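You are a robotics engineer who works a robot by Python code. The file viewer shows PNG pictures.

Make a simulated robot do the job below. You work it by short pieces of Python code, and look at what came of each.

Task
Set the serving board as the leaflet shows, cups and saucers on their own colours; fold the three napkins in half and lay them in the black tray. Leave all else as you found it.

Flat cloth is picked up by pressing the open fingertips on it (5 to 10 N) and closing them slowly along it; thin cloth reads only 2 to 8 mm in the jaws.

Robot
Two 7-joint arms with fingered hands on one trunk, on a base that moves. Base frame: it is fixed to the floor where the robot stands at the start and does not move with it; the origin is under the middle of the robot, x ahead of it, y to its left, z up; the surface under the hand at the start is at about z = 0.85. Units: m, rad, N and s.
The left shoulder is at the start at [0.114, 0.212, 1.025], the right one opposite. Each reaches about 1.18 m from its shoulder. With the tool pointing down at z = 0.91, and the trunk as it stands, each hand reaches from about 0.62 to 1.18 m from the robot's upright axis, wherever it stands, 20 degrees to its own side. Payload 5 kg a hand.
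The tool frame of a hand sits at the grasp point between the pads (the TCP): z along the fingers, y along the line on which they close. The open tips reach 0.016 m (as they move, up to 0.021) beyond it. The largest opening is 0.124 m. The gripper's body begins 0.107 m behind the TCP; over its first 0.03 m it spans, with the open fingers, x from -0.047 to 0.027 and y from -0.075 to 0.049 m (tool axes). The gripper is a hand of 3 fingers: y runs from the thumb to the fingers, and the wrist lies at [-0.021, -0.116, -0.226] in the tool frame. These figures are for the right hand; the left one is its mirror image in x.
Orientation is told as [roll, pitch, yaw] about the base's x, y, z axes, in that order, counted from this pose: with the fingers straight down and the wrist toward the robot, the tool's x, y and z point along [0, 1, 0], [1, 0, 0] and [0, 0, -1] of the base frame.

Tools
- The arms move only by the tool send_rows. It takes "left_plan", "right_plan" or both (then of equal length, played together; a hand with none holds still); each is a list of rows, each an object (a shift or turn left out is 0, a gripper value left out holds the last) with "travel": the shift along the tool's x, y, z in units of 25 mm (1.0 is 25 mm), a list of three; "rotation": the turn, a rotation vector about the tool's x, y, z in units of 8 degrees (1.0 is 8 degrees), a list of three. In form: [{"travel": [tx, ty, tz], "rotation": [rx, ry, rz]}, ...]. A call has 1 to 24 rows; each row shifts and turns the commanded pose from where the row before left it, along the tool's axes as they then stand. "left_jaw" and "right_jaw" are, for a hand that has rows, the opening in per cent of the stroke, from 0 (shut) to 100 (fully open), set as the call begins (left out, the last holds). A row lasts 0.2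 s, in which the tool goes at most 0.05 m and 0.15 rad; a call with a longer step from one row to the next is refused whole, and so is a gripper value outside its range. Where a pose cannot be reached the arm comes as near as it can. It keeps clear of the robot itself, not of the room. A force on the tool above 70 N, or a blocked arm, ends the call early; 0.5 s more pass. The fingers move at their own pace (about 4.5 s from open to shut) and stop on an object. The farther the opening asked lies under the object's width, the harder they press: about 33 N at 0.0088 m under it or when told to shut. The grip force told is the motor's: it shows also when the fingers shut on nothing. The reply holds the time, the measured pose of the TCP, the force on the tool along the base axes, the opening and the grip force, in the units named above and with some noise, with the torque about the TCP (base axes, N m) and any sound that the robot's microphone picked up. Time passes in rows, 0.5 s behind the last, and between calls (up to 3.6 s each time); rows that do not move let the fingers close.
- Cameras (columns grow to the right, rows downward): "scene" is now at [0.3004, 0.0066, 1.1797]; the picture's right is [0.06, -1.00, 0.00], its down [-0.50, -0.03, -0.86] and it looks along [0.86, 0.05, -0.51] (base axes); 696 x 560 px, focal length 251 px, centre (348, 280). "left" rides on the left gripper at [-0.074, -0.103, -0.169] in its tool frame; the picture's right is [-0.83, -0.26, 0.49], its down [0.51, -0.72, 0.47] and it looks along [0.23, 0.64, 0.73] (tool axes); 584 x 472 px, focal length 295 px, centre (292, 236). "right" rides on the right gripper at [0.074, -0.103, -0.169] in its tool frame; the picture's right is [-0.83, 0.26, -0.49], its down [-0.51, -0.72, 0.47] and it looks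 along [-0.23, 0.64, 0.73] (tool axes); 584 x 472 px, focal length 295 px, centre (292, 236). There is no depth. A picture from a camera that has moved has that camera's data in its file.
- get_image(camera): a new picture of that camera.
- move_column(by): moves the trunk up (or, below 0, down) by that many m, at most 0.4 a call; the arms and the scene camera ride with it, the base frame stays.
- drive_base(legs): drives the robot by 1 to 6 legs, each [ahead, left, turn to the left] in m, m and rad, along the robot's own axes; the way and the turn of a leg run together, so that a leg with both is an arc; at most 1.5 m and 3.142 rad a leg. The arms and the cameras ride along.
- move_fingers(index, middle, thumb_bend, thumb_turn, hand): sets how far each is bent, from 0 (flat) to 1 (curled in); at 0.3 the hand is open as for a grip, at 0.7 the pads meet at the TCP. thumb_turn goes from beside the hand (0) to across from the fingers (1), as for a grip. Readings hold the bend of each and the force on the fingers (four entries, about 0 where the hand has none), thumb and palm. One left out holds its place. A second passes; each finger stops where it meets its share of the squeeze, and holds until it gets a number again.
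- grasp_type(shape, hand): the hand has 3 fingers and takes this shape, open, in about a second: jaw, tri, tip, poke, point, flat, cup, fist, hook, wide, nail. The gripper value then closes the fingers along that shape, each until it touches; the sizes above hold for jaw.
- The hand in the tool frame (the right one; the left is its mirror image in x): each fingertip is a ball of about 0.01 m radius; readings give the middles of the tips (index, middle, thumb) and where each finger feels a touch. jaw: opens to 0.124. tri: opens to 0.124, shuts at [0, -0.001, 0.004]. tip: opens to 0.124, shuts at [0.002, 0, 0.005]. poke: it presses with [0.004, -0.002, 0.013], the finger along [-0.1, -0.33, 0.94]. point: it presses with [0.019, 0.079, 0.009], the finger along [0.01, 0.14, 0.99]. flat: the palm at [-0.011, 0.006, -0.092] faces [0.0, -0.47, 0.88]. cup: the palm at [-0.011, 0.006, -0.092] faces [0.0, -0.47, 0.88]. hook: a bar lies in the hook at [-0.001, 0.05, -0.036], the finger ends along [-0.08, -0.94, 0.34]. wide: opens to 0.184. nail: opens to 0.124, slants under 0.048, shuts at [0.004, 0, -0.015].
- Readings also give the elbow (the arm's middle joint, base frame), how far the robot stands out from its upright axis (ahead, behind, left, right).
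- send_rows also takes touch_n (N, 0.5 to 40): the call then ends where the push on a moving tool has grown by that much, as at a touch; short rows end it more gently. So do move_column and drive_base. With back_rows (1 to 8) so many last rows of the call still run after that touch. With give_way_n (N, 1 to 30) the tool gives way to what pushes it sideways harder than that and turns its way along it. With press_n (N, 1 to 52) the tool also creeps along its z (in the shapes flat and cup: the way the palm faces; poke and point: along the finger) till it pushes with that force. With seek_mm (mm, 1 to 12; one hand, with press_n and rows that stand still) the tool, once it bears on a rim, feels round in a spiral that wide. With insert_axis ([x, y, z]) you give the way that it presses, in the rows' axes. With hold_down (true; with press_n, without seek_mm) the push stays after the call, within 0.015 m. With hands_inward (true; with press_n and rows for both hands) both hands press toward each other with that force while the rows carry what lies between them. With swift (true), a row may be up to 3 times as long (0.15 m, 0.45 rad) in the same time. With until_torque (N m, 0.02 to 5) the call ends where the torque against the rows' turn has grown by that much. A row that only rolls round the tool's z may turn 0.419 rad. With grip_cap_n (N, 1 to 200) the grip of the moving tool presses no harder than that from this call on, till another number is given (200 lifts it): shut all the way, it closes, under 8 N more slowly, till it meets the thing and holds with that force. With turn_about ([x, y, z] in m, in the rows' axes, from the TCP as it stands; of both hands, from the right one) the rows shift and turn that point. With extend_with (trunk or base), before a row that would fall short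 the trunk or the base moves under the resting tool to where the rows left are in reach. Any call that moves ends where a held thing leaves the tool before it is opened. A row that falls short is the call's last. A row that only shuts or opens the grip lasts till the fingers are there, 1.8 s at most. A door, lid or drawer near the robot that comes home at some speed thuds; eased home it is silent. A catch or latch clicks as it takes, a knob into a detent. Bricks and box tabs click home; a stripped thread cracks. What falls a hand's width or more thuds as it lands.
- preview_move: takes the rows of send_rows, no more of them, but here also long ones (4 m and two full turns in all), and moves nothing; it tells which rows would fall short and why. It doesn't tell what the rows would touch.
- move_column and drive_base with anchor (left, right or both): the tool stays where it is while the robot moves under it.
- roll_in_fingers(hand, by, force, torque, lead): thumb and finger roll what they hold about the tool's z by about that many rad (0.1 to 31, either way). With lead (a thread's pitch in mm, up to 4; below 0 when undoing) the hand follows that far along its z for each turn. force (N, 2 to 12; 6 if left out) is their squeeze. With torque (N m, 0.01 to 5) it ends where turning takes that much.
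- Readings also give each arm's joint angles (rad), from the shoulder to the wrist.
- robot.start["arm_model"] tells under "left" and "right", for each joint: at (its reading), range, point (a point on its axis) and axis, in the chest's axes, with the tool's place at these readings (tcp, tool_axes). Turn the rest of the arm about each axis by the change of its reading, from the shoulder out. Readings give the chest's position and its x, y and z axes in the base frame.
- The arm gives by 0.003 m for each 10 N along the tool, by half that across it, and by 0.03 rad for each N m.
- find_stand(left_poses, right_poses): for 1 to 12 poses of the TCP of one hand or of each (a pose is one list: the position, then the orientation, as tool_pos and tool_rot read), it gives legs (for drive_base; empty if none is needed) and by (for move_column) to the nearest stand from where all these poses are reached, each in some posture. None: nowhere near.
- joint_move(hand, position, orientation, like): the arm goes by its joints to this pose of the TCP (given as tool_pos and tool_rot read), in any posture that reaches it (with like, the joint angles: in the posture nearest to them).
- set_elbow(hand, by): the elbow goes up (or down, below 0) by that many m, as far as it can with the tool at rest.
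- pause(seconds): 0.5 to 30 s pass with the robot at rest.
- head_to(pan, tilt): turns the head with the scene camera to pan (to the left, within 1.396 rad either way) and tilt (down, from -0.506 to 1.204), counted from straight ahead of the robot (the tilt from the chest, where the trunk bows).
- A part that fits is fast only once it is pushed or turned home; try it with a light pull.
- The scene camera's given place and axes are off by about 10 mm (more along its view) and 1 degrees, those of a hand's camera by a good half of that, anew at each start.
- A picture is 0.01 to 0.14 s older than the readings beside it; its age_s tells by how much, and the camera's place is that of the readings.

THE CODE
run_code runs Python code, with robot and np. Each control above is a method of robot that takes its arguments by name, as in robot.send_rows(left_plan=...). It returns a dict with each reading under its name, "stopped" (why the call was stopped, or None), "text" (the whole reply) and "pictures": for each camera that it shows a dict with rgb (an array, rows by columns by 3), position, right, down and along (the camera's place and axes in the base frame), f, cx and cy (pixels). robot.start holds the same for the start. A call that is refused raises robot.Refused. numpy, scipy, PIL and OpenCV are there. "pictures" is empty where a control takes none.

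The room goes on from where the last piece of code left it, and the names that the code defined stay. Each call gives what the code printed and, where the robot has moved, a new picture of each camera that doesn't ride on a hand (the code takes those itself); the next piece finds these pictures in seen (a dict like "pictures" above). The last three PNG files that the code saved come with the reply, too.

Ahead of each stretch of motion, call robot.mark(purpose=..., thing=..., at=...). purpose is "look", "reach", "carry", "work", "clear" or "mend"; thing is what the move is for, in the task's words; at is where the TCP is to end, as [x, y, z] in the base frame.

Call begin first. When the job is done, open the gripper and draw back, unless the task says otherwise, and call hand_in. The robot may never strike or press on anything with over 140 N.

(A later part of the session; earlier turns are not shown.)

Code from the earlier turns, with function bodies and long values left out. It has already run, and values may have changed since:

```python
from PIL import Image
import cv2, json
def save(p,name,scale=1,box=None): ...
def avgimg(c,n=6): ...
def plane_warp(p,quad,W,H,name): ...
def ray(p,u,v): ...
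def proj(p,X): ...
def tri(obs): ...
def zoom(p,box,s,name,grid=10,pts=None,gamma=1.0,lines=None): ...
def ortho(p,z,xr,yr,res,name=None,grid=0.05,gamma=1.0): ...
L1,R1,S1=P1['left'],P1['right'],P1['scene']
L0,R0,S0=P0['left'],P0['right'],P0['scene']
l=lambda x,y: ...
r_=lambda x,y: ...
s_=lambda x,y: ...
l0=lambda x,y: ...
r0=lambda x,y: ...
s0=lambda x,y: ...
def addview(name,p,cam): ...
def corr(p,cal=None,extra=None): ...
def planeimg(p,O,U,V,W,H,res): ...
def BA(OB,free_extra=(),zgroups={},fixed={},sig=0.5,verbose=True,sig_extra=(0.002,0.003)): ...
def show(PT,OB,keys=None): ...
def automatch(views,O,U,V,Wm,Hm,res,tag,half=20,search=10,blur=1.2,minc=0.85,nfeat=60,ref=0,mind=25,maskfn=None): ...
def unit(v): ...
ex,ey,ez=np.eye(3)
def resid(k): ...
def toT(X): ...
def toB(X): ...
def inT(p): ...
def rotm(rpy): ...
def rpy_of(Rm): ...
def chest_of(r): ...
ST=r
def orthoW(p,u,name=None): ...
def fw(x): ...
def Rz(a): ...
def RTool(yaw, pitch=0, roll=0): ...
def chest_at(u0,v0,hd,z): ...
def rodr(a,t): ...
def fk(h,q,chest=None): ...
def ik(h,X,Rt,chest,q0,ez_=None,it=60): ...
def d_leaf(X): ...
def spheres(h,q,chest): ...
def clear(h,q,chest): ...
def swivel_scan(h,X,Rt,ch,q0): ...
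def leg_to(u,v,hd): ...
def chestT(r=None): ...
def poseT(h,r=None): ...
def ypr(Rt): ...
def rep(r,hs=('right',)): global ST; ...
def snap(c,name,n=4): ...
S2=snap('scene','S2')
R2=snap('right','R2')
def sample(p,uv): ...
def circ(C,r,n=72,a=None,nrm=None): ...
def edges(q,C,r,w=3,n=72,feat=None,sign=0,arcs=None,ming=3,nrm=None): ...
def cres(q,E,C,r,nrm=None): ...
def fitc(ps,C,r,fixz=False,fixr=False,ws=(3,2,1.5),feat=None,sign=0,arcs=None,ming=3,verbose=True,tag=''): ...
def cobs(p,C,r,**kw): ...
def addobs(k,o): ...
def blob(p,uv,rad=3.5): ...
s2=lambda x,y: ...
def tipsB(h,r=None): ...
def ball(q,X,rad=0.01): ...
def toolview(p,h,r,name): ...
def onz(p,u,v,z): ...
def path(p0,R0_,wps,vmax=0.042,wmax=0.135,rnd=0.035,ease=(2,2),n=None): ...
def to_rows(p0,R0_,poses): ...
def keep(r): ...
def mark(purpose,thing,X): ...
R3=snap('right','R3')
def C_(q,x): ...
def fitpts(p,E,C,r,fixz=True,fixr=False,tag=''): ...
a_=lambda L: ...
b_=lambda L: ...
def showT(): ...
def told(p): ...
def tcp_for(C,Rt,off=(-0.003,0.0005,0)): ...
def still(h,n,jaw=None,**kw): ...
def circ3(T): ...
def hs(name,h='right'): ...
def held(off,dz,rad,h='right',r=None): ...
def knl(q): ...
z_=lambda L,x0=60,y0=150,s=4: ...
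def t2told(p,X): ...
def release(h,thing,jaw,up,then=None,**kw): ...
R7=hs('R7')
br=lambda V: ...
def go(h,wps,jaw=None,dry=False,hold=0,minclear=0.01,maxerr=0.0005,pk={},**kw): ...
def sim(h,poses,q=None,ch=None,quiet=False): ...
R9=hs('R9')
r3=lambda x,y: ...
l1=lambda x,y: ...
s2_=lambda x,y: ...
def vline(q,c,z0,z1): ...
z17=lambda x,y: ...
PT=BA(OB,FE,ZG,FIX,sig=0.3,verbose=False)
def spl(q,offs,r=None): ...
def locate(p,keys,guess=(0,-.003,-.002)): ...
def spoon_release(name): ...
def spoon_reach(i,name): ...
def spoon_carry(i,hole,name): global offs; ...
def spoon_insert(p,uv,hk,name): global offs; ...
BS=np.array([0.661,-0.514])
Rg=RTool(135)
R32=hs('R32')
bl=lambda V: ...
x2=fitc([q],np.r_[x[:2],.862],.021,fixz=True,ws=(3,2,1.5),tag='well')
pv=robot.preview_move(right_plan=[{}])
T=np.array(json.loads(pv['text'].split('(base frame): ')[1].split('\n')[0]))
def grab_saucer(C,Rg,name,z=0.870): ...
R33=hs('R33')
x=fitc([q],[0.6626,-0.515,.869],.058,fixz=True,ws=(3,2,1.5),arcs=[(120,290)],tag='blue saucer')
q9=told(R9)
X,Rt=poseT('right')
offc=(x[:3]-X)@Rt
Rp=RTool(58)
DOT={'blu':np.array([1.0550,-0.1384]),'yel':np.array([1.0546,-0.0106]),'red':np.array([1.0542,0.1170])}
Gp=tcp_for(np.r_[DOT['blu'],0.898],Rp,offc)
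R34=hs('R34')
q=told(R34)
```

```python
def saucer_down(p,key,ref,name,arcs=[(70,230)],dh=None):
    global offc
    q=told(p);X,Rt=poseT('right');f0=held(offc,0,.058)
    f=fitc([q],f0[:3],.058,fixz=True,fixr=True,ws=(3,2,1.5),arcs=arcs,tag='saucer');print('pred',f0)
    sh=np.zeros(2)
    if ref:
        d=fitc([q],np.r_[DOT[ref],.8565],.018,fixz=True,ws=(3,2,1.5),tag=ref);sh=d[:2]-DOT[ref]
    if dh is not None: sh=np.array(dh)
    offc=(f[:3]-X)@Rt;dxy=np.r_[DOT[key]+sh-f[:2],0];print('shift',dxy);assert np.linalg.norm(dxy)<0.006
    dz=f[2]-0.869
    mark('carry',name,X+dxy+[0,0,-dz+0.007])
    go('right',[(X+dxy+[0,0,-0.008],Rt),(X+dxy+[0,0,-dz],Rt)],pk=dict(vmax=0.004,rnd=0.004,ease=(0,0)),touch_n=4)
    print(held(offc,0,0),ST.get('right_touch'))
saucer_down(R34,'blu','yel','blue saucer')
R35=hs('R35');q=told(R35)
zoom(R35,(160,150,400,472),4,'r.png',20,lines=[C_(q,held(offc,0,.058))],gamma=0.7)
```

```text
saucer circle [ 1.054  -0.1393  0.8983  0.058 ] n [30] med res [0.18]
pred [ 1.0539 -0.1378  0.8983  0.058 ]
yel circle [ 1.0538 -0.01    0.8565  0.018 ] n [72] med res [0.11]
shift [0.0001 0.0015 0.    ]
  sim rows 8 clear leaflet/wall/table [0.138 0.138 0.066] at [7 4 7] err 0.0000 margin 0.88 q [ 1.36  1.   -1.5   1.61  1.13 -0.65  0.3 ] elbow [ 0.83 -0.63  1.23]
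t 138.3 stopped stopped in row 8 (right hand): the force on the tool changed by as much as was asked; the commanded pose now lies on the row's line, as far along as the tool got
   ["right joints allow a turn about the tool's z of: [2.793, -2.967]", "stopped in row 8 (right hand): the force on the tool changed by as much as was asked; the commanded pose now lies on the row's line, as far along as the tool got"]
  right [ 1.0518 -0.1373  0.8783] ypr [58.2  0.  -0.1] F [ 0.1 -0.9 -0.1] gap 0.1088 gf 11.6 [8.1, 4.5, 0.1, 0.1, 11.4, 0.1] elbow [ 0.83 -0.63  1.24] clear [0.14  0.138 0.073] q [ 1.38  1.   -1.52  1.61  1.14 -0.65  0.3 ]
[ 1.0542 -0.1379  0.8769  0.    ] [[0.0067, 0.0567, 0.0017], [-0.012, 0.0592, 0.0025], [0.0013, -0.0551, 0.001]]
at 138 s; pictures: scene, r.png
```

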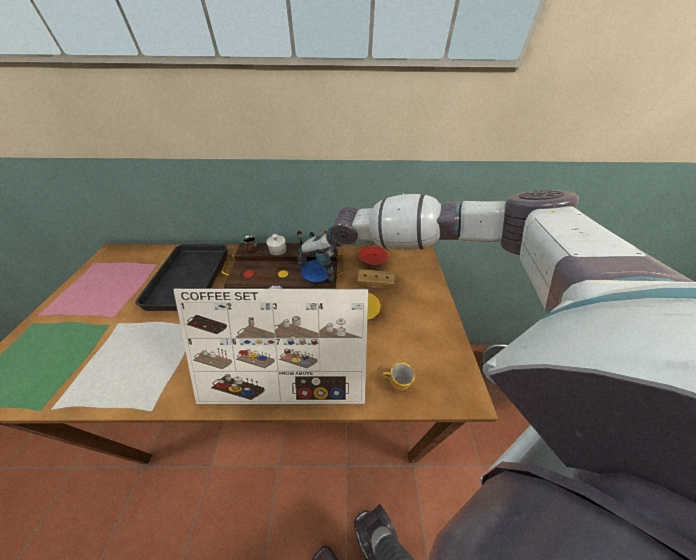

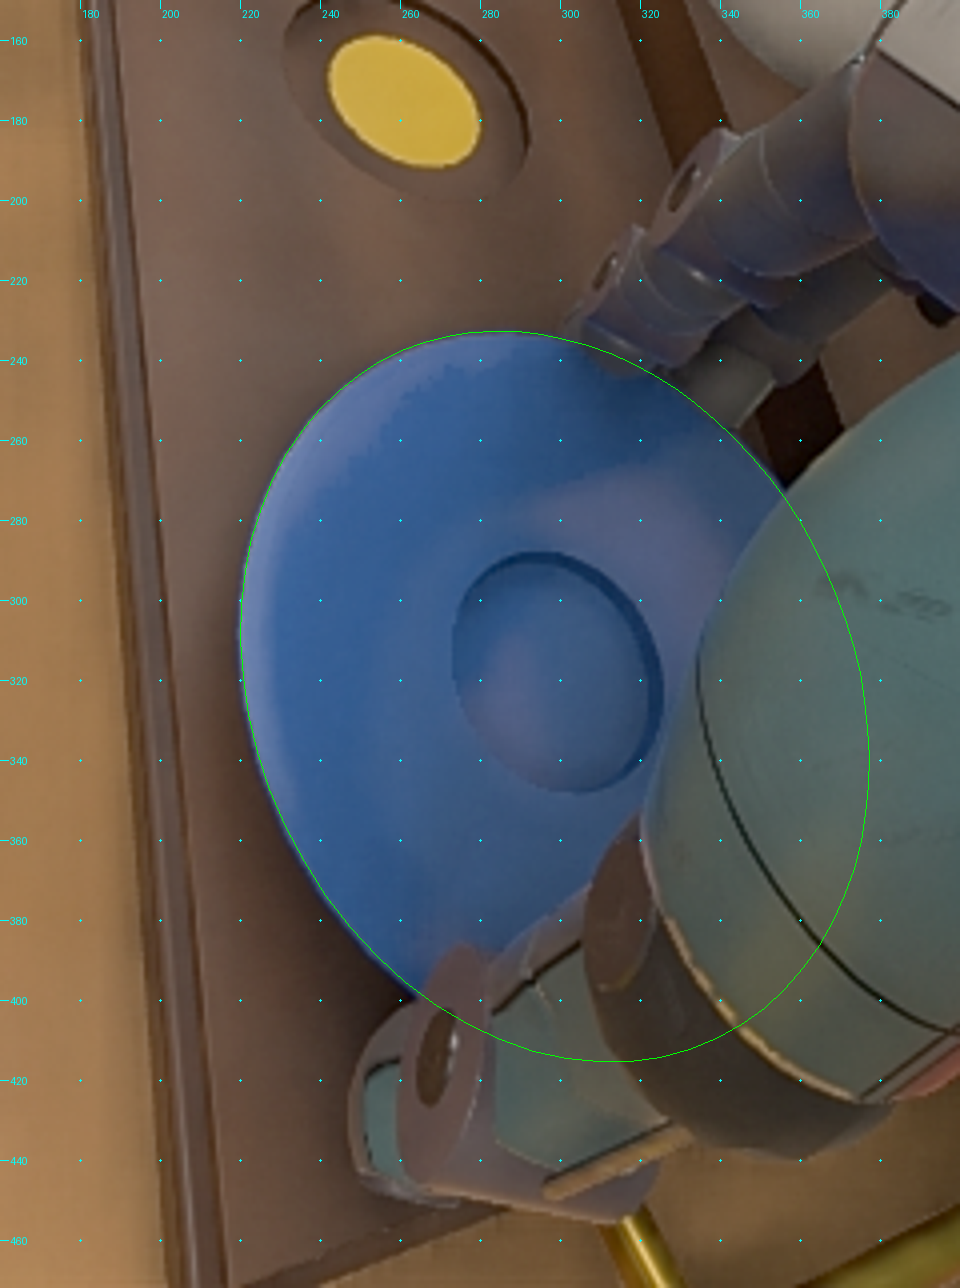

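```python
def release(h,thing,jaw,up,wait=1,**kw):
    X,Rt=poseT(h);mark('clear',thing,X+[0,0,up])
    poses=[(X,Rt)]*wait+path(X,Rt,[(X+[0,0,up],Rt)],vmax=0.022,ease=(3,0))
    r=robot.send_rows(**{h+'_plan':to_rows(X,Rt,poses),h+'_jaw':float(jaw)},**kw);rep(r,(h,));return r
release('right','blue saucer',100,0.05,wait=2)
R36=hs('R36');q=told(R36)
x=fitc([q],[1.0542,-0.1379,.8765],.058,fixz=True,ws=(3,2,1.5),arcs=[(40,240)],tag='blue saucer placed');d=fitc([q],np.r_[DOT['yel'],.8565],.018,fixz=True,tag='yel')
YS=np.array([0.9012,-0.3007]);Rg=RTool(58);G=tcp_for(np.r_[YS,0.87],Rg,(-0.002,0,0))
mark('reach','yellow saucer',G+[0,0,0.045])
X,Rt=poseT('right')
go('right',[(X+[-0.03,-0.05,0.025],Rg),(G+[0.01,0,0.08],Rg),(G+[0,0,0.045],Rg)],pk=dict(vmax=0.034,rnd=0.025))
R37=hs('R37');q=told(R37)
x=fitc([q],np.r_[YS,.8685],.058,fixz=True,ws=(4,2,1.5),arcs=[(30,240)],tag='yellow saucer')
zoom(R37,(0,0,584,472),2,'r.png',50,lines=[C_(q,x)],gamma=0.8)
```

```text
t 141.4 stopped None
   ["right joints allow a turn about the tool's z of: [2.793, -2.967]"]
  right [ 1.0511 -0.1376  0.9276] ypr [58.2  0.  -0.1] F [ 0.6 -0.1 -0.2] gap 0.1172 gf 0.1 [0.0, 0.0, 0.1, 0.0, 0.0, 0.0] elbow [ 0.83 -0.64  1.25] clear [0.148 0.14  0.123] q [ 1.42  1.03 -1.48  1.67  1.17 -0.73  0.3 ]
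blue saucer placed circle [ 1.0544 -0.1388  0.8765  0.0584] n [41] med res [0.09]
yel circle [ 1.0539 -0.0101  0.8565  0.018 ] n [72] med res [0.1]
  sim rows 10 clear leaflet/wall/table [0.04  0.143 0.111] at [8 0 9] err 0.0000 margin 0.37 q [ 1.29  1.45 -1.54  2.14  0.93 -0.61  0.51] elbow [ 0.72 -0.8   1.31]
t 146.1 stopped None
   ["right joints allow a turn about the tool's z of: [2.443, -3.491]"]
  right [ 0.8997 -0.2988  0.9154] ypr [57.8 -0.1 -0.1] F [ 0.3 -0.7 -0.5] gap 0.1172 gf 0.0 [0.0, 0.0, 0.0, 0.0, 0.1, 0.0] elbow [ 0.72 -0.8   1.3 ] clear [0.039 0.29  0.111] q [ 1.22  1.44 -1.47  2.14  0.92 -0.62  0.52]
yellow saucer circle [ 0.9005 -0.3007  0.8685  0.0579] n [42] med res [0.1]
at 148 s; pictures: scene, r.png
```

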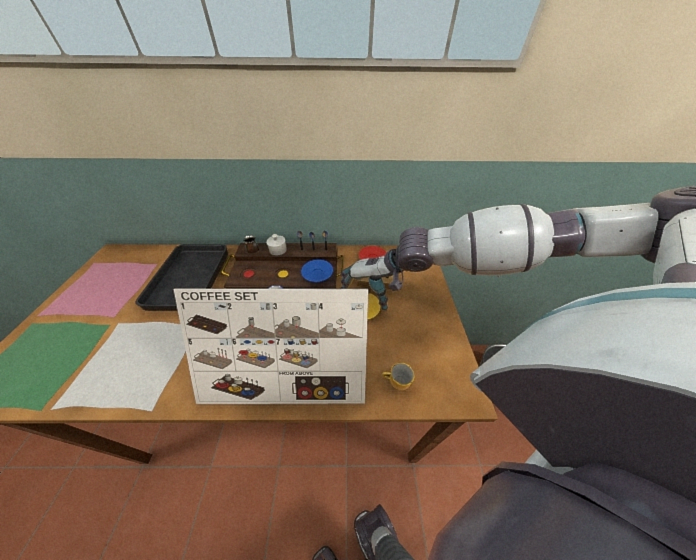

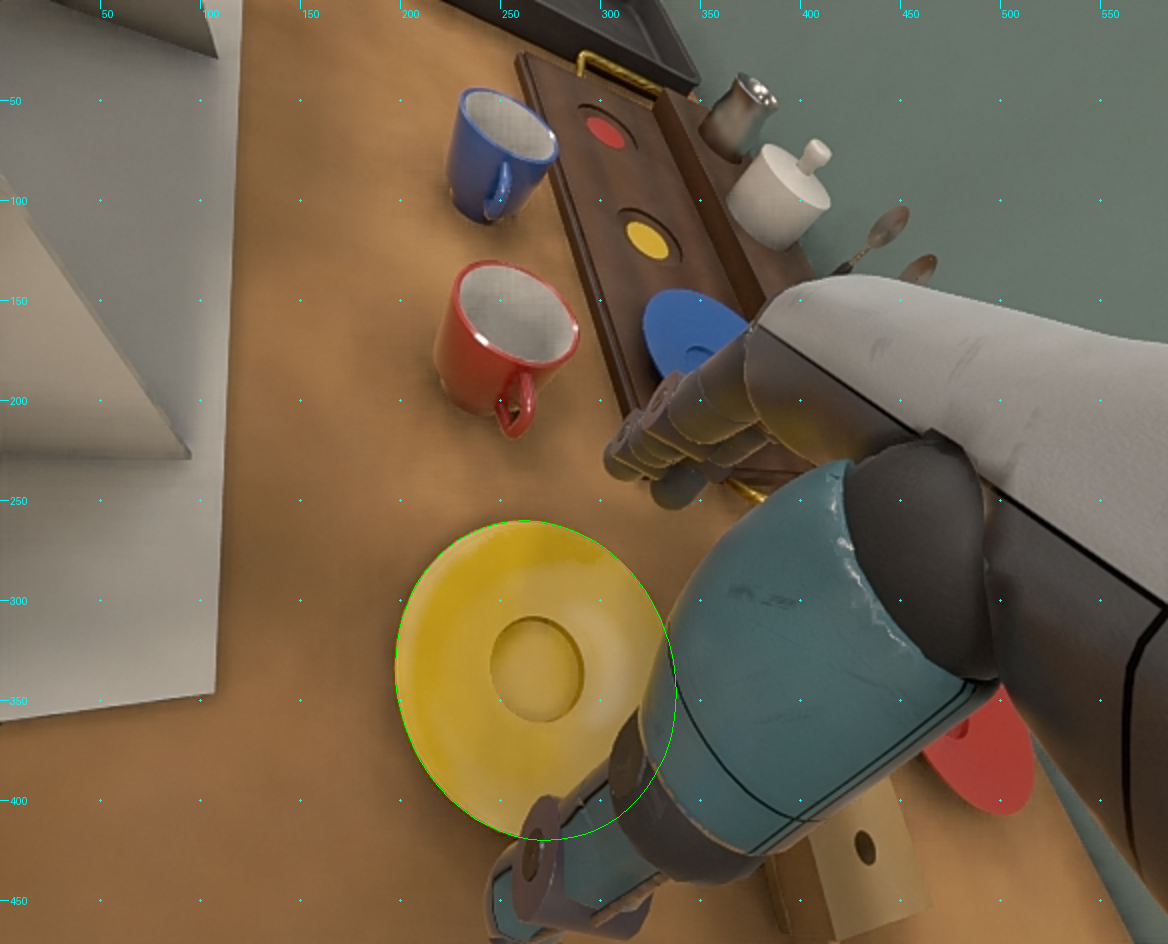

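```python
grab_saucer([0.9007,-0.3007],Rg,'yellow saucer')
T=ST['right_touch'];assert all(t is not None for t in T) and 0.104<ST['right_finger_gap']<0.113
R38=hs('R38');q=told(R38);X,Rt=poseT('right')
x=fitc([q],[0.9007,-0.3007,.8685],.058,fixz=True,fixr=True,ws=(3,2,1.5),arcs=[(60,220)],tag='yellow saucer');offc=(x[:3]-X)@Rt;print(offc)
Gp=tcp_for(np.r_[DOT['yel']+[-0.0005,0.0003],0.898],Rp,offc)
mark('carry','yellow saucer',Gp)
go('right',[(X+[0.005,0,0.07],Rt),([1.0,-0.23,0.965],Rp),(Gp+[-0.005,-0.02,0.055],Rp),(Gp+[0,0,0.025],Rp),(Gp,Rp)],pk=dict(vmax=0.034,rnd=0.025,ease=(3,2)))
print(ST.get('right_touch'))
R39=hs('R39');q=told(R39)
zoom(R39,(0,0,584,472),2,'r.png',50,lines=[C_(q,held(offc,0,.058))]+[C_(q,np.r_[DOT[k],.8565,.018]) for k in DOT],gamma=0.7)
```

```text
sim rows 6 clear leaflet/wall/table [0.041 0.29  0.066] at [0 0 5] err 0.0000 margin 0.38 q [ 1.17  1.41 -1.5   2.09  0.83 -0.56  0.56] elbow [ 0.73 -0.79  1.29]
t 150.1 stopped None
   ["right joints allow a turn about the tool's z of: [2.443, -0.175]"]
  right [ 0.8982 -0.2997  0.8704] ypr [58.2  0.1  0.1] F [ 0.1 -0.1 -0.3] gap 0.1172 gf 0.1 [0.1, 0.0, 0.0, 0.1, 0.1, 0.0] elbow [ 0.73 -0.79  1.29] clear [0.052 0.292 0.066] q [ 1.24  1.41 -1.57  2.09  0.83 -0.55  0.57]
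t 151.8 stopped None
   ["right joints allow a turn about the tool's z of: [2.443, -0.175]"]
  right [ 0.8983 -0.3001  0.8708] ypr [58.2  0.1  0.1] F [ 0.1 -0.5  0.7] gap 0.11 gf 11.7 [6.5, 3.7, 0.0, 0.0, 10.5, 0.1] elbow [ 0.73 -0.79  1.29] clear [0.053 0.291 0.067] q [ 1.24  1.41 -1.57  2.09  0.83 -0.55  0.57]
  tips [[0.0087, 0.0651, 0.0048], [-0.0151, 0.0675, 0.0054], [-0.0003, -0.0619, 0.0036]]
[[0.0075, 0.0577, 0.0043], [-0.0159, 0.0587, 0.0041], [-0.0004, -0.0539, 0.0043]]
yellow saucer circle [ 0.9003 -0.3011  0.8685  0.058 ] n [29] med res [0.12]
[-0.0022  0.0003  0.0023]
  sim rows 16 clear leaflet/wall/table [0.041 0.137 0.075] at [ 2 15  0] err 0.0000 margin 0.37 q [ 1.43  0.78 -1.48  1.48  1.08 -0.76  0.39] elbow [ 0.85 -0.52  1.22]
t 155.5 stopped None
   ["right joints allow a turn about the tool's z of: [3.316, -2.094]"]
  right [ 1.0527 -0.0088  0.8995] ypr [58.   0.1  0.1] F [ 0.3 -0.2 -0.8] gap 0.1114 gf 11.7 [6.6, 3.5, 0.1, 0.1, 10.2, 0.0] elbow [ 0.85 -0.52  1.22] clear [0.105 0.136 0.097] q [ 1.43  0.78 -1.48  1.48  1.09 -0.76  0.39]
[[0.0079, 0.058, 0.0047], [-0.0154, 0.0591, 0.0038], [0.0014, -0.0541, 0.0043]]
at 155 s; pictures: scene, r.png
```

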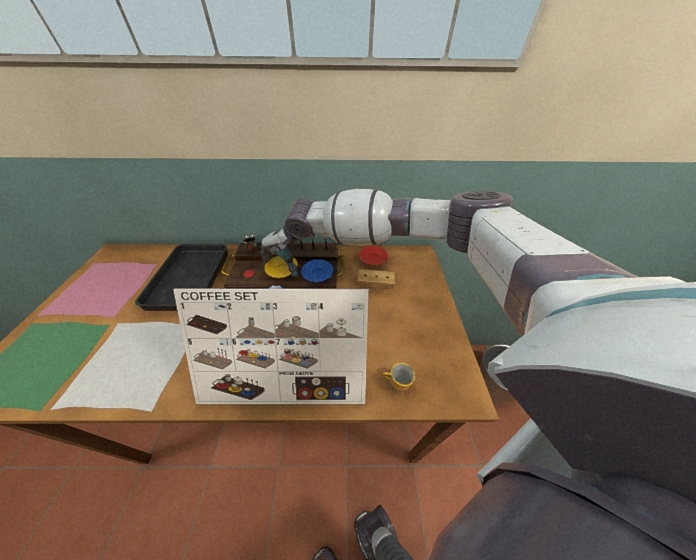

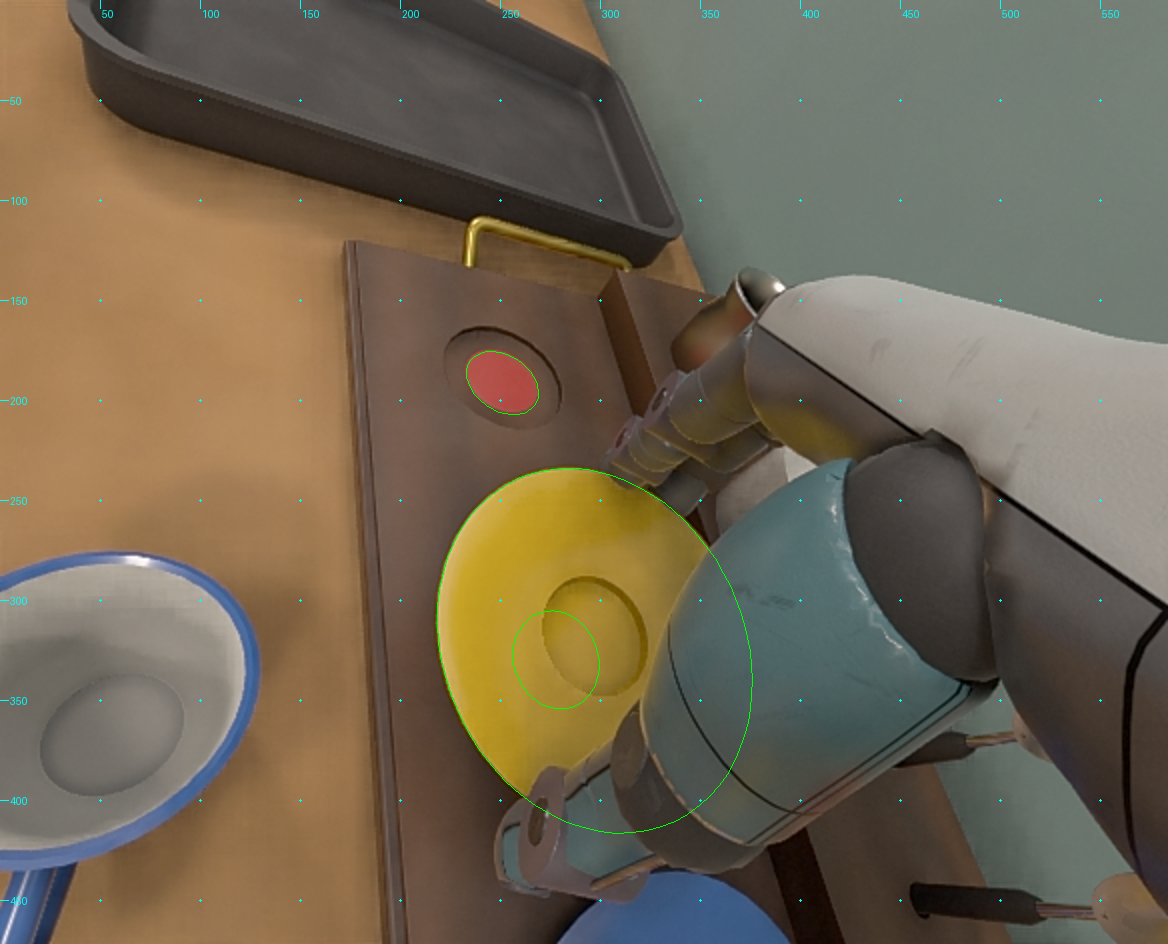

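```python
saucer_down(R39,'yel','red','yellow saucer',arcs=[(60,220)])
z=held(offc,0,0)[2];assert z<0.8785,z
release('right','yellow saucer',100,0.05,wait=2)
R40=hs('R40');q=told(R40)
x=fitc([q],np.r_[DOT['yel'],.8765],.058,fixz=True,ws=(3,2,1.5),arcs=[(40,240)],tag='yellow saucer placed');d=fitc([q],np.r_[DOT['red'],.8565],.018,fixz=True,tag='red')
RS=np.array([1.1555,-0.3523]);G=tcp_for(np.r_[RS,0.87],Rg,(-0.002,0,0))
mark('reach','red saucer',G+[0,0,0.045])
X,Rt=poseT('right')
go('right',[(X+[-0.005,-0.05,0.03],Rg),([1.05,-0.28,0.965],Rg),(G+[0,0,0.08],Rg),(G+[0,0,0.045],Rg)],pk=dict(vmax=0.038,rnd=0.03))
R41=hs('R41');q=told(R41)
x=fitc([q],np.r_[RS,.8685],.058,fixz=True,ws=(4,2,1.5),arcs=[(30,240)],tag='red saucer')
zoom(R41,(0,0,584,472),2,'r.png',50,lines=[C_(q,x)],gamma=0.8)
```

```text
saucer circle [ 1.0547 -0.0097  0.8972  0.058 ] n [30] med res [0.1]
pred [ 1.0547 -0.0098  0.8972  0.058 ]
red circle [1.054  0.1181 0.8565 0.018 ] n [72] med res [0.08]
shift [-0.0003  0.0002  0.    ]
  sim rows 8 clear leaflet/wall/table [0.097 0.137 0.067] at [7 0 7] err 0.0000 margin 1.04 q [ 1.4   0.76 -1.49  1.45  1.07 -0.72  0.39] elbow [ 0.85 -0.52  1.21]
t 157.6 stopped stopped in row 8 (right hand): the force on the tool changed by as much as was asked; the commanded pose now lies on the row's line, as far along as the tool got
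   ["right joints allow a turn about the tool's z of: [3.142, -1.92]", "stopped in row 8 (right hand): the force on the tool changed by as much as was asked; the commanded pose now lies on the row's line, as far along as the tool got"]
  right [ 1.0521 -0.0092  0.8791] ypr [58.1  0.   0.1] F [ 0.3 -0.3  1.2] gap 0.1098 gf 12.0 [6.8, 3.7, 0.0, 0.0, 10.3, 0.0] elbow [ 0.85 -0.52  1.21] clear [0.099 0.137 0.076] q [ 1.4   0.77 -1.48  1.46  1.07 -0.74  0.38]
[ 1.0541 -0.0101  0.8768  0.    ] [[0.0077, 0.0577, 0.0048], [-0.0163, 0.0592, 0.004], [-0.0002, -0.0536, 0.0037]]
t 160.5 stopped None
   ["right joints allow a turn about the tool's z of: [2.967, -2.269]"]
  right [ 1.0521 -0.0097  0.9289] ypr [58.   0.   0.1] F [ 0.3 -0.6 -0.4] gap 0.1225 gf 0.1 [0.0, 0.0, 0.0, 0.1, 0.0, 0.0] elbow [ 0.85 -0.53  1.23] clear [0.111 0.137 0.125] q [ 1.44  0.79 -1.44  1.51  1.1  -0.81  0.38]
yellow saucer placed circle [ 1.0554 -0.0102  0.8765  0.0582] n [41] med res [0.15]
red circle [1.054  0.1176 0.8565 0.0179] n [72] med res [0.09]
  sim rows 14 clear leaflet/wall/table [0.115 0.035 0.111] at [ 0 13 13] err 0.0000 margin 0.73 q [ 1.34  1.24 -1.41  1.43  1.71 -0.66 -0.41] elbow [ 0.78 -0.72  1.27]
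t 163.8 stopped None
   ["right joints allow a turn about the tool's z of: [3.316, -2.443]"]
  right [ 1.1541 -0.3511  0.9161] ypr [58.1  0.2  0. ] F [ 0.3 -0.4  0.4] gap 0.1225 gf 0.1 [0.0, 0.0, 0.0, 0.0, 0.1, 0.0] elbow [ 0.78 -0.72  1.27] clear [0.274 0.036 0.112] q [ 1.36  1.24 -1.43  1.43  1.72 -0.66 -0.4 ]
red saucer circle [ 1.1523 -0.3547  0.8685  0.0574] n [42] med res [0.13]
at 164 s; pictures: scene, r.png
```

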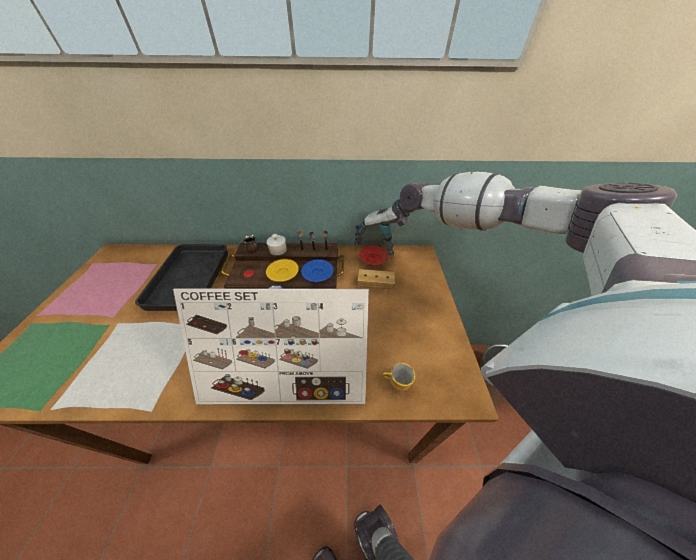

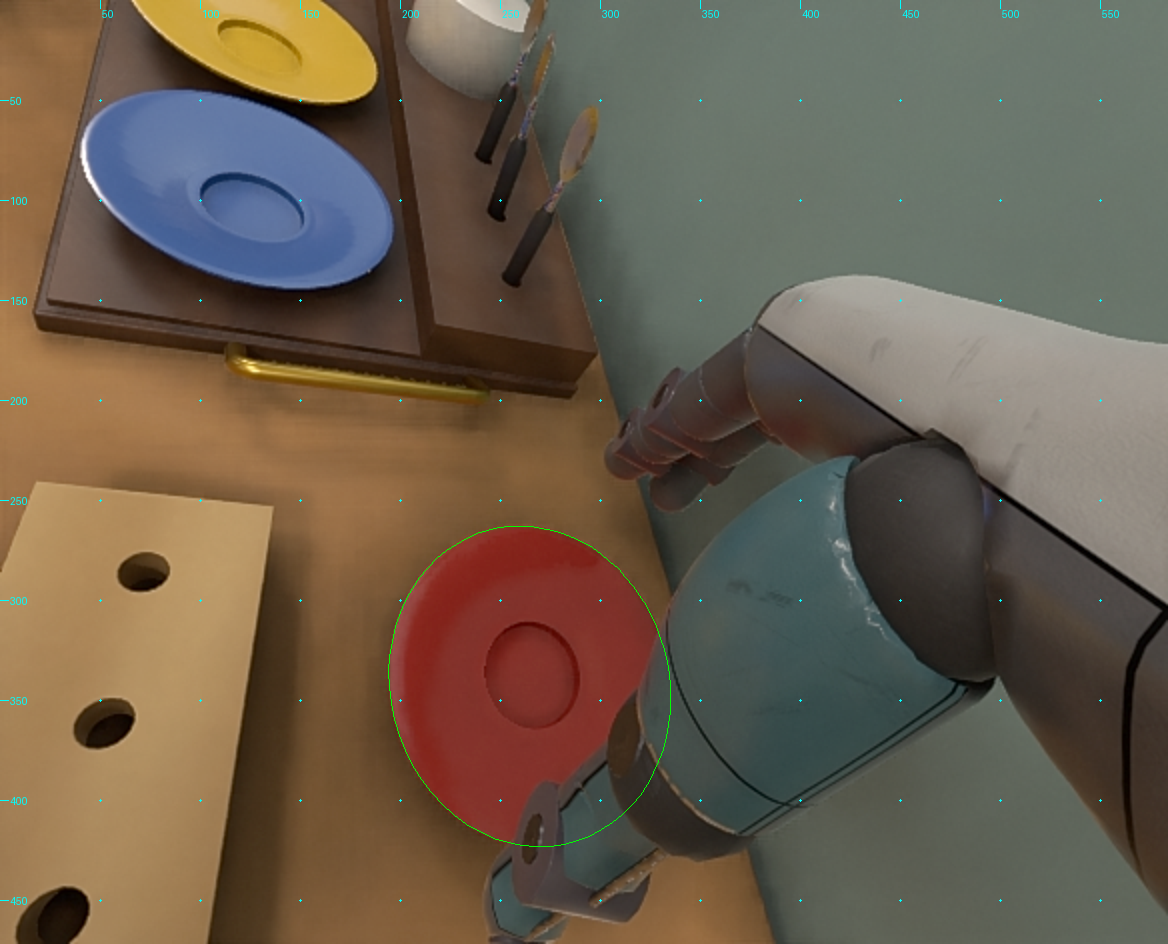

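```python
grab_saucer([1.1535,-0.3544],Rg,'red saucer',z=0.868)
T=ST['right_touch'];assert all(t is not None for t in T) and 0.104<ST['right_finger_gap']<0.113
R42=hs('R42');q=told(R42);X,Rt=poseT('right')
x=fitc([q],[1.1535,-0.3544,.8665],.058,fixz=True,ws=(3,2,1.5),arcs=[(40,235)],tag='red saucer')
x=fitc([q],x[:3],.058,fixz=True,fixr=True,ws=(2,1.5),arcs=[(60,220)],tag='red saucer');offc=(x[:3]-X)@Rt;print(offc)
Gp=tcp_for(np.r_[DOT['red']+[-0.0002,0.0005],0.898],Rp,offc)
mark('carry','red saucer',Gp)
go('right',[(X+[-0.004,0,0.06],Rt),([1.045,-0.31,0.955],Rp),(Gp+[-0.008,-0.04,0.055],Rp),(Gp+[0,0,0.025],Rp),(Gp,Rp)],pk=dict(vmax=0.036,rnd=0.025,ease=(3,2)))
print(ST.get('right_touch'))
R43=hs('R43');q=told(R43)
zoom(R43,(0,0,584,472),2,'r.png',50,lines=[C_(q,held(offc,0,.058))]+[C_(q,np.r_[DOT['yel'],.8765,.058]),C_(q,[1.166,.125,.9312,.023])],gamma=0.7)
```

```text
sim rows 6 clear leaflet/wall/table [0.275 0.036 0.064] at [0 0 5] err 0.0000 margin 1.09 q [ 1.3   1.21 -1.44  1.38  1.75 -0.59 -0.46] elbow [ 0.78 -0.72  1.26]
t 165.2 stopped None
   ["right joints allow a turn about the tool's z of: [0.175, -2.443]"]
  right [ 1.1517 -0.3528  0.8674] ypr [57.9 -0.2 -0.1] F [ 0.7 -1.  -0.2] gap 0.1225 gf 0.1 [0.0, 0.0, 0.1, 0.0, 0.0, 0.1] elbow [ 0.78 -0.72  1.25] clear [0.279 0.037 0.063] q [ 1.28  1.21 -1.42  1.38  1.74 -0.59 -0.45]
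t 166.8 stopped None
   ["right joints allow a turn about the tool's z of: [0.175, -2.443]"]
  right [ 1.1518 -0.3529  0.8674] ypr [57.8 -0.2 -0.1] F [ 0.6 -0.9 -0.1] gap 0.1077 gf 11.9 [7.2, 4.3, 0.0, 0.0, 11.5, 0.1] elbow [ 0.78 -0.72  1.25] clear [0.278 0.039 0.062] q [ 1.28  1.21 -1.42  1.38  1.74 -0.59 -0.45]
  tips [[0.0081, 0.0632, 0.0055], [-0.0149, 0.0632, 0.0054], [-0.0004, -0.0644, 0.004]]
[[0.006, 0.0559, 0.0022], [-0.0139, 0.0557, 0.0017], [-0.0008, -0.0563, 0.0006]]
red saucer circle [ 1.1545 -0.355   0.8665  0.0581] n [33] med res [0.12]
red saucer circle [ 1.1543 -0.3549  0.8665  0.058 ] n [29] med res [0.14]
[-0.0032 -0.0004  0.0009]
  sim rows 20 clear leaflet/wall/table [0.073 0.038 0.072] at [19  0  0] err 0.0000 margin 0.71 q [ 1.45  0.52 -1.46  1.23  1.07 -0.79  0.39] elbow [ 0.85 -0.4   1.21]
t 171.3 stopped None
   ["right joints allow a turn about the tool's z of: [2.269, -1.222]"]
  right [1.0504 0.1188 0.8999] ypr [58.1 -0.1  0.2] F [ 0.4 -0.7 -0.7] gap 0.1079 gf 12.2 [7.5, 4.7, 0.0, 0.0, 11.8, 0.0] elbow [ 0.85 -0.4   1.21] clear [0.075 0.139 0.096] q [ 1.45  0.52 -1.46  1.23  1.08 -0.79  0.39]
[[0.0061, 0.0562, 0.0017], [-0.0139, 0.0552, 0.002], [-0.0011, -0.0561, 0.0016]]
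at 171 s; pictures: scene, r.png
```

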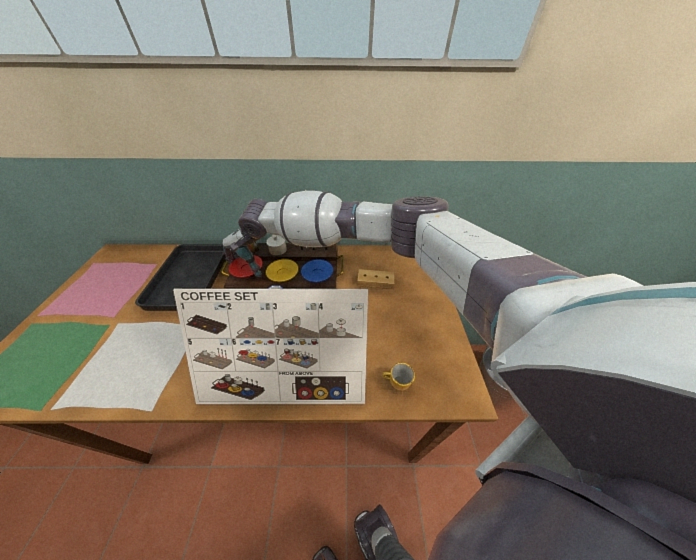

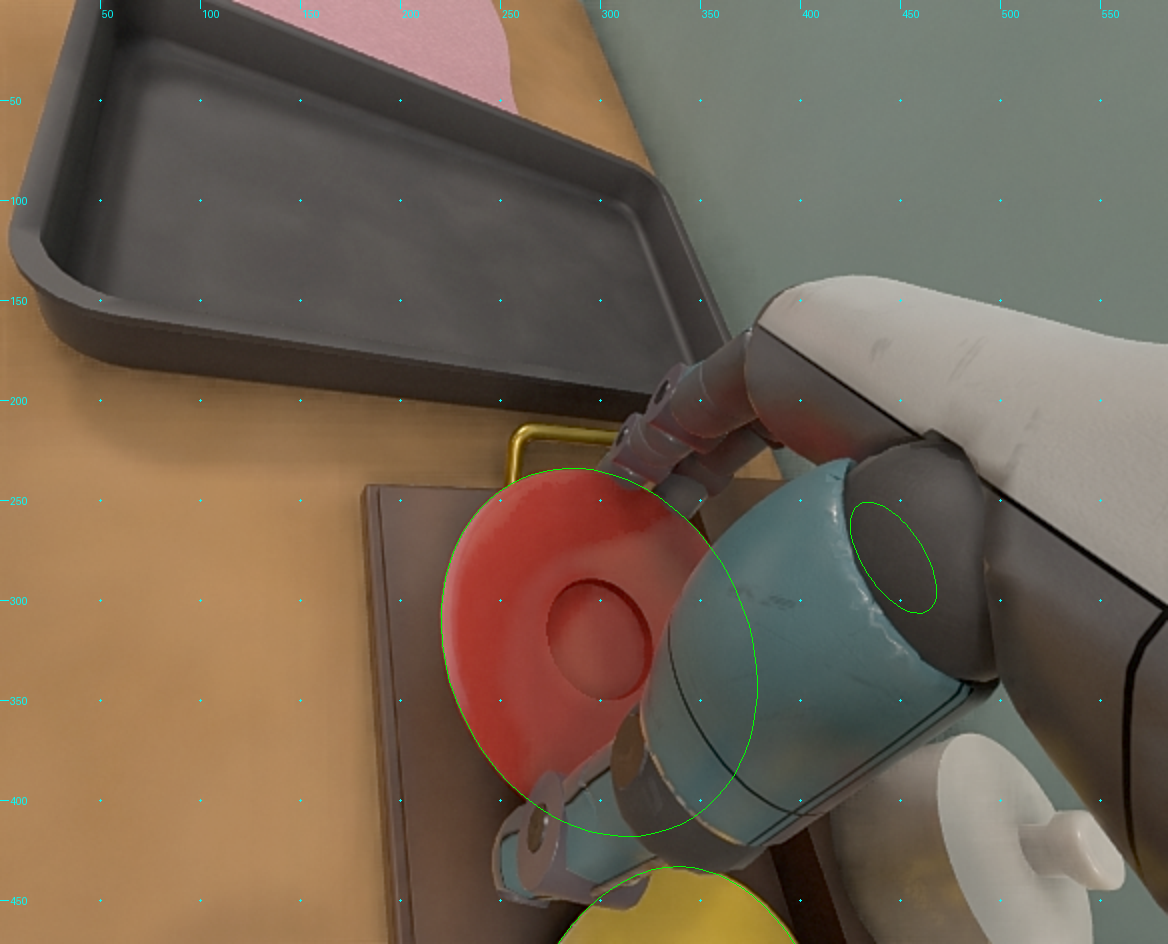

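```python
saucer_down(R43,'red',None,'red saucer',arcs=[(60,220)],dh=[0,0.0006])
z=held(offc,0,0)[2];assert z<0.8785,z
release('right','red saucer',100,0.055,wait=2)
R44=hs('R44');q=told(R44)
xr=fitc([q],np.r_[DOT['red'],.8765],.058,fixz=True,ws=(3,2,1.5),arcs=[(40,240)],tag='red saucer placed')
xw=fitc([q],np.r_[xr[:2],.865],.0205,fixz=True,ws=(3,2,1.5),tag='its well')
zoom(R44,(0,0,584,472),2,'r.png',50,lines=[C_(q,xr),C_(q,xw)],gamma=0.7)
zoom(R37,(210,35,300,225),6,'a.png',10,gamma=0.8)
zoom(R34,(0,70,150,220),7,'b.png',10,gamma=0.8)
```

```text
saucer circle [1.0529 0.1164 0.899  0.058 ] n [29] med res [0.13]
pred [1.0529 0.1167 0.899  0.058 ]
shift [0.0013 0.0012 0.    ]
  sim rows 8 clear leaflet/wall/table [0.062 0.138 0.066] at [7 4 7] err 0.0000 margin 0.90 q [ 1.42  0.5  -1.47  1.19  1.07 -0.75  0.37] elbow [ 0.85 -0.39  1.19]
t 173.5 stopped stopped in row 8 (right hand): the force on the tool changed by as much as was asked; the commanded pose now lies on the row's line, as far along as the tool got
   ["right joints allow a turn about the tool's z of: [2.094, -1.222]", "stopped in row 8 (right hand): the force on the tool changed by as much as was asked; the commanded pose now lies on the row's line, as far along as the tool got"]
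  right [1.0515 0.1202 0.8757] ypr [58.1 -0.2  0.1] F [-0.1 -0.3  0.5] gap 0.1077 gf 12.1 [7.5, 4.8, 0.0, 0.0, 11.6, 0.0] elbow [ 0.85 -0.39  1.19] clear [0.063 0.138 0.072] q [ 1.42  0.5  -1.46  1.19  1.06 -0.76  0.37]
[1.0541 0.1179 0.8748 0.    ] [[0.0055, 0.0568, 0.0021], [-0.0145, 0.0555, 0.0027], [-0.0022, -0.0561, 0.0011]]
t 176.6 stopped None
   ["right joints allow a turn about the tool's z of: [2.269, -1.222]"]
  right [1.0514 0.12   0.9308] ypr [58.1 -0.2  0.1] F [ 0.  -0.5  0.2] gap 0.1228 gf 0.0 [0.0, 0.1, 0.1, 0.1, 0.1, 0.0] elbow [ 0.86 -0.4   1.22] clear [0.083 0.137 0.127] q [ 1.47  0.53 -1.43  1.26  1.08 -0.84  0.38]
red saucer placed circle [1.0538 0.1174 0.8765 0.0579] n [41] med res [0.1]
its well circle [1.0542 0.1173 0.865  0.0204] n [72] med res [0.12]
at 177 s; pictures: scene, r.png, a.png, b.png
```

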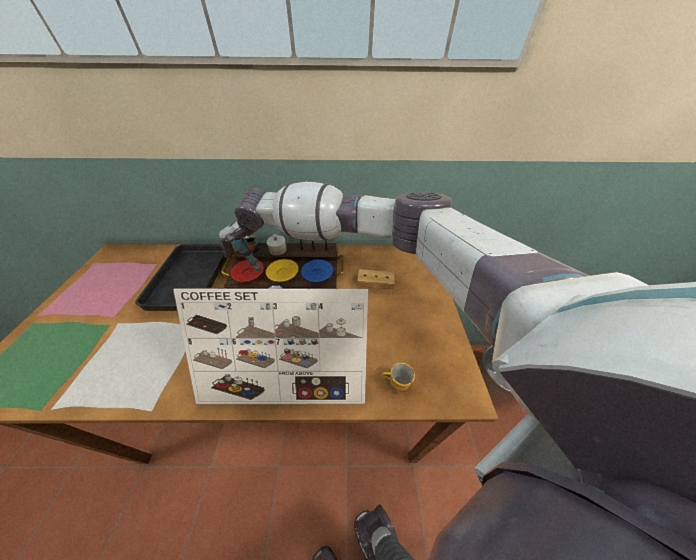

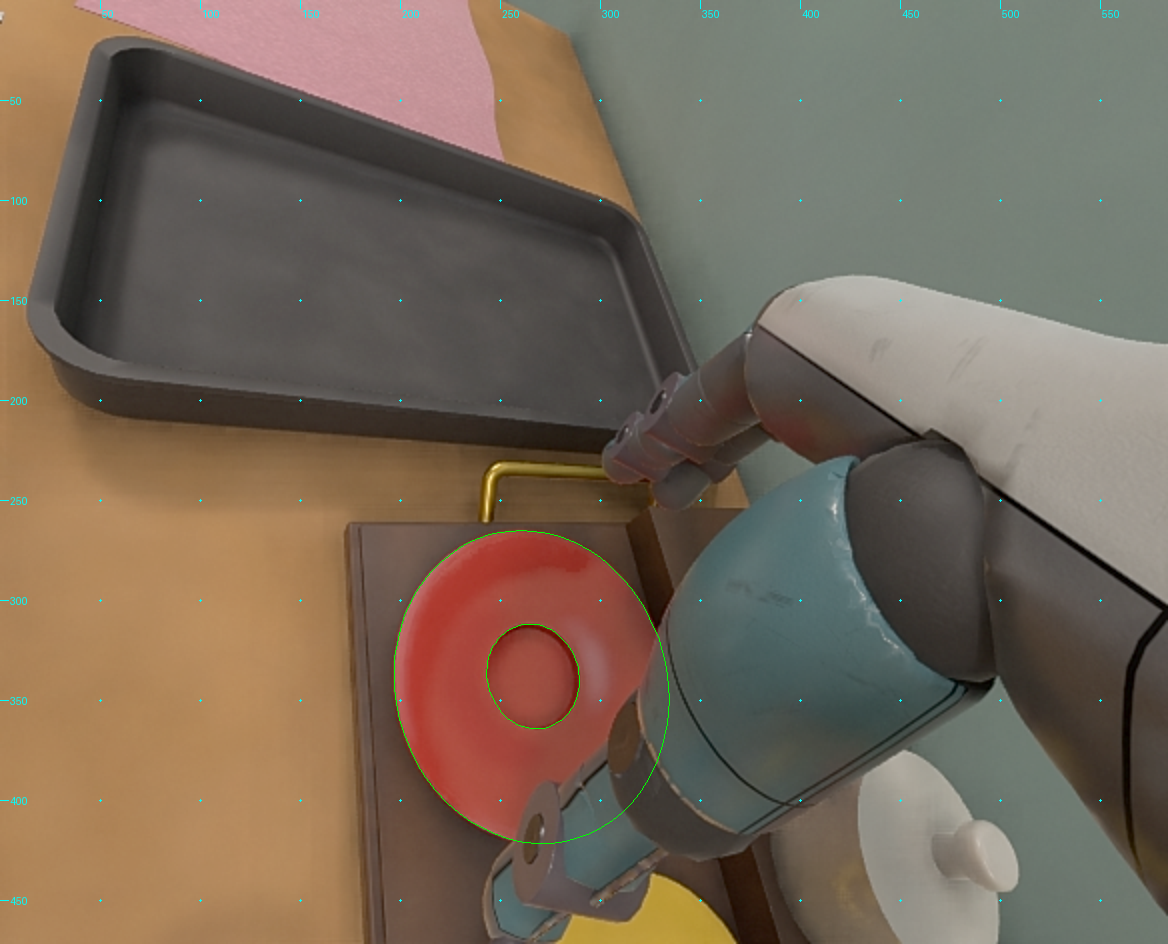

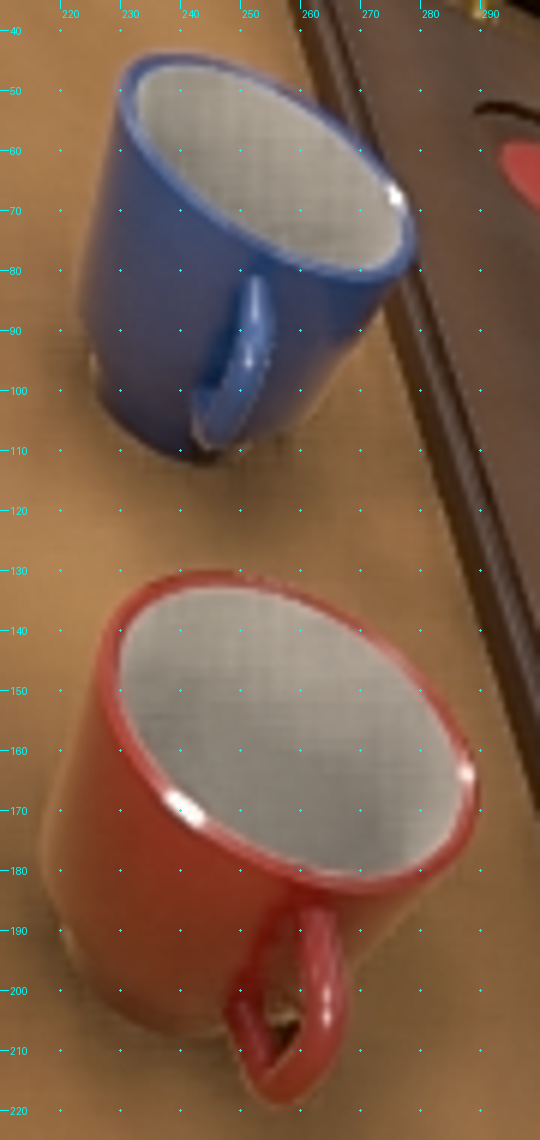

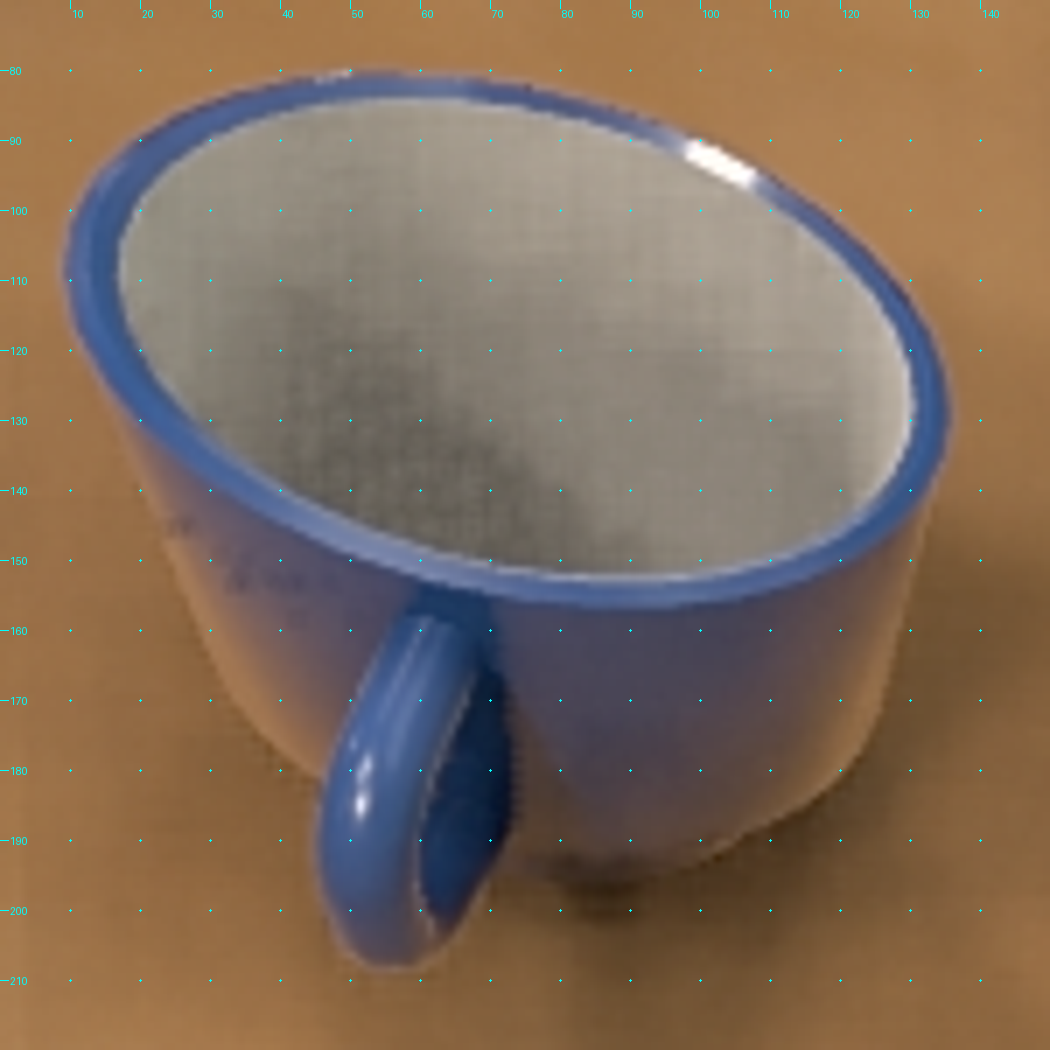

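```python
gr=lambda V:np.minimum(V[...,0],np.minimum(V[...,1],V[...,2]))
CUP={}
CUP['blu']=fitc([told(p) for p in (R34,R37,R39,R7,R36)],toT(PT['bcup'])+[0,-.003,-.002],.028,feat=gr,sign=-1,ws=(6,3,2,1.5),tag='blue cup')
CUP['red']=fitc([told(p) for p in (R37,R7,R3,R34,R36)],toT(PT['rcup'])+[0,-.003,-.002],.028,feat=gr,sign=-1,ws=(6,3,2,1.5),tag='red cup')
CUP['yel']=fitc([R1,S2,S1,S0],toT(PT['ycup']),.028,feat=lambda V:V[...,2],sign=-1,ws=(3,2,1.5),tag='yellow cup')
yc7=fitc([told(R7)],CUP['yel'][:3]+[0,-.003,0],.028,fixz=True,feat=lambda V:V[...,2],sign=-1,ws=(6,3,2),tag='yellow cup R7')
def handle_lines(q,c,ang,z0=0.903):
    d=np.array([np.cos(np.radians(ang)),np.sin(np.radians(ang)),0]);t=np.linspace(-1.9,1.9,20)
    return proj(q,np.r_[c[:2],z0-0.023]+np.outer(0.034+0.016*np.cos(t),d)+np.outer(0.014*np.sin(t),ez))
ims=[]
for p,k in [(R2,'blu'),(R2,'red'),(S2,'yel'),(R37,'blu'),(R37,'red'),(R7,'yel')]:
    q=inT(p) if p['name'] in('R2','S2') else told(p);c=CUP[k] if p is not R7 else yc7
    im,ok=planeimg(q,np.r_[c[:2]+[0.07,0.07]+([0,.003] if p is R2 else [0,0]),0.884],-ey,-ex,420,420,0.14/420);im=im.copy()
    for a in range(0,360,10):
        cv2.circle(im,(int(210-150*np.sin(np.radians(a))),int(210-150*np.cos(np.radians(a)))),3 if a%90==0 else 1,(0,255,255),-1)
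    ims.append(im)
Image.fromarray(np.vstack([np.hstack(ims[:3]),np.hstack(ims[3:])])).save('a.png')
```

```text
blue cup circle [ 0.9227 -0.0132  0.901   0.0272] n [69, 59, 40, 62, 65] med res [0.21 0.75 0.8  0.86 0.18]
red cup circle [ 0.8986 -0.1588  0.9025  0.0282] n [62, 71, 54, 17, 20] med res [0.85 0.3  0.38 0.32 0.36]
yellow cup circle [ 0.6551 -0.3857  0.9033  0.0301] n [72, 70, 72, 70] med res [0.18 0.16 0.22 0.14]
yellow cup R7 circle [ 0.655  -0.3891  0.9033  0.0288] n [43] med res [0.26]
at 177 s; pictures: a.png
```

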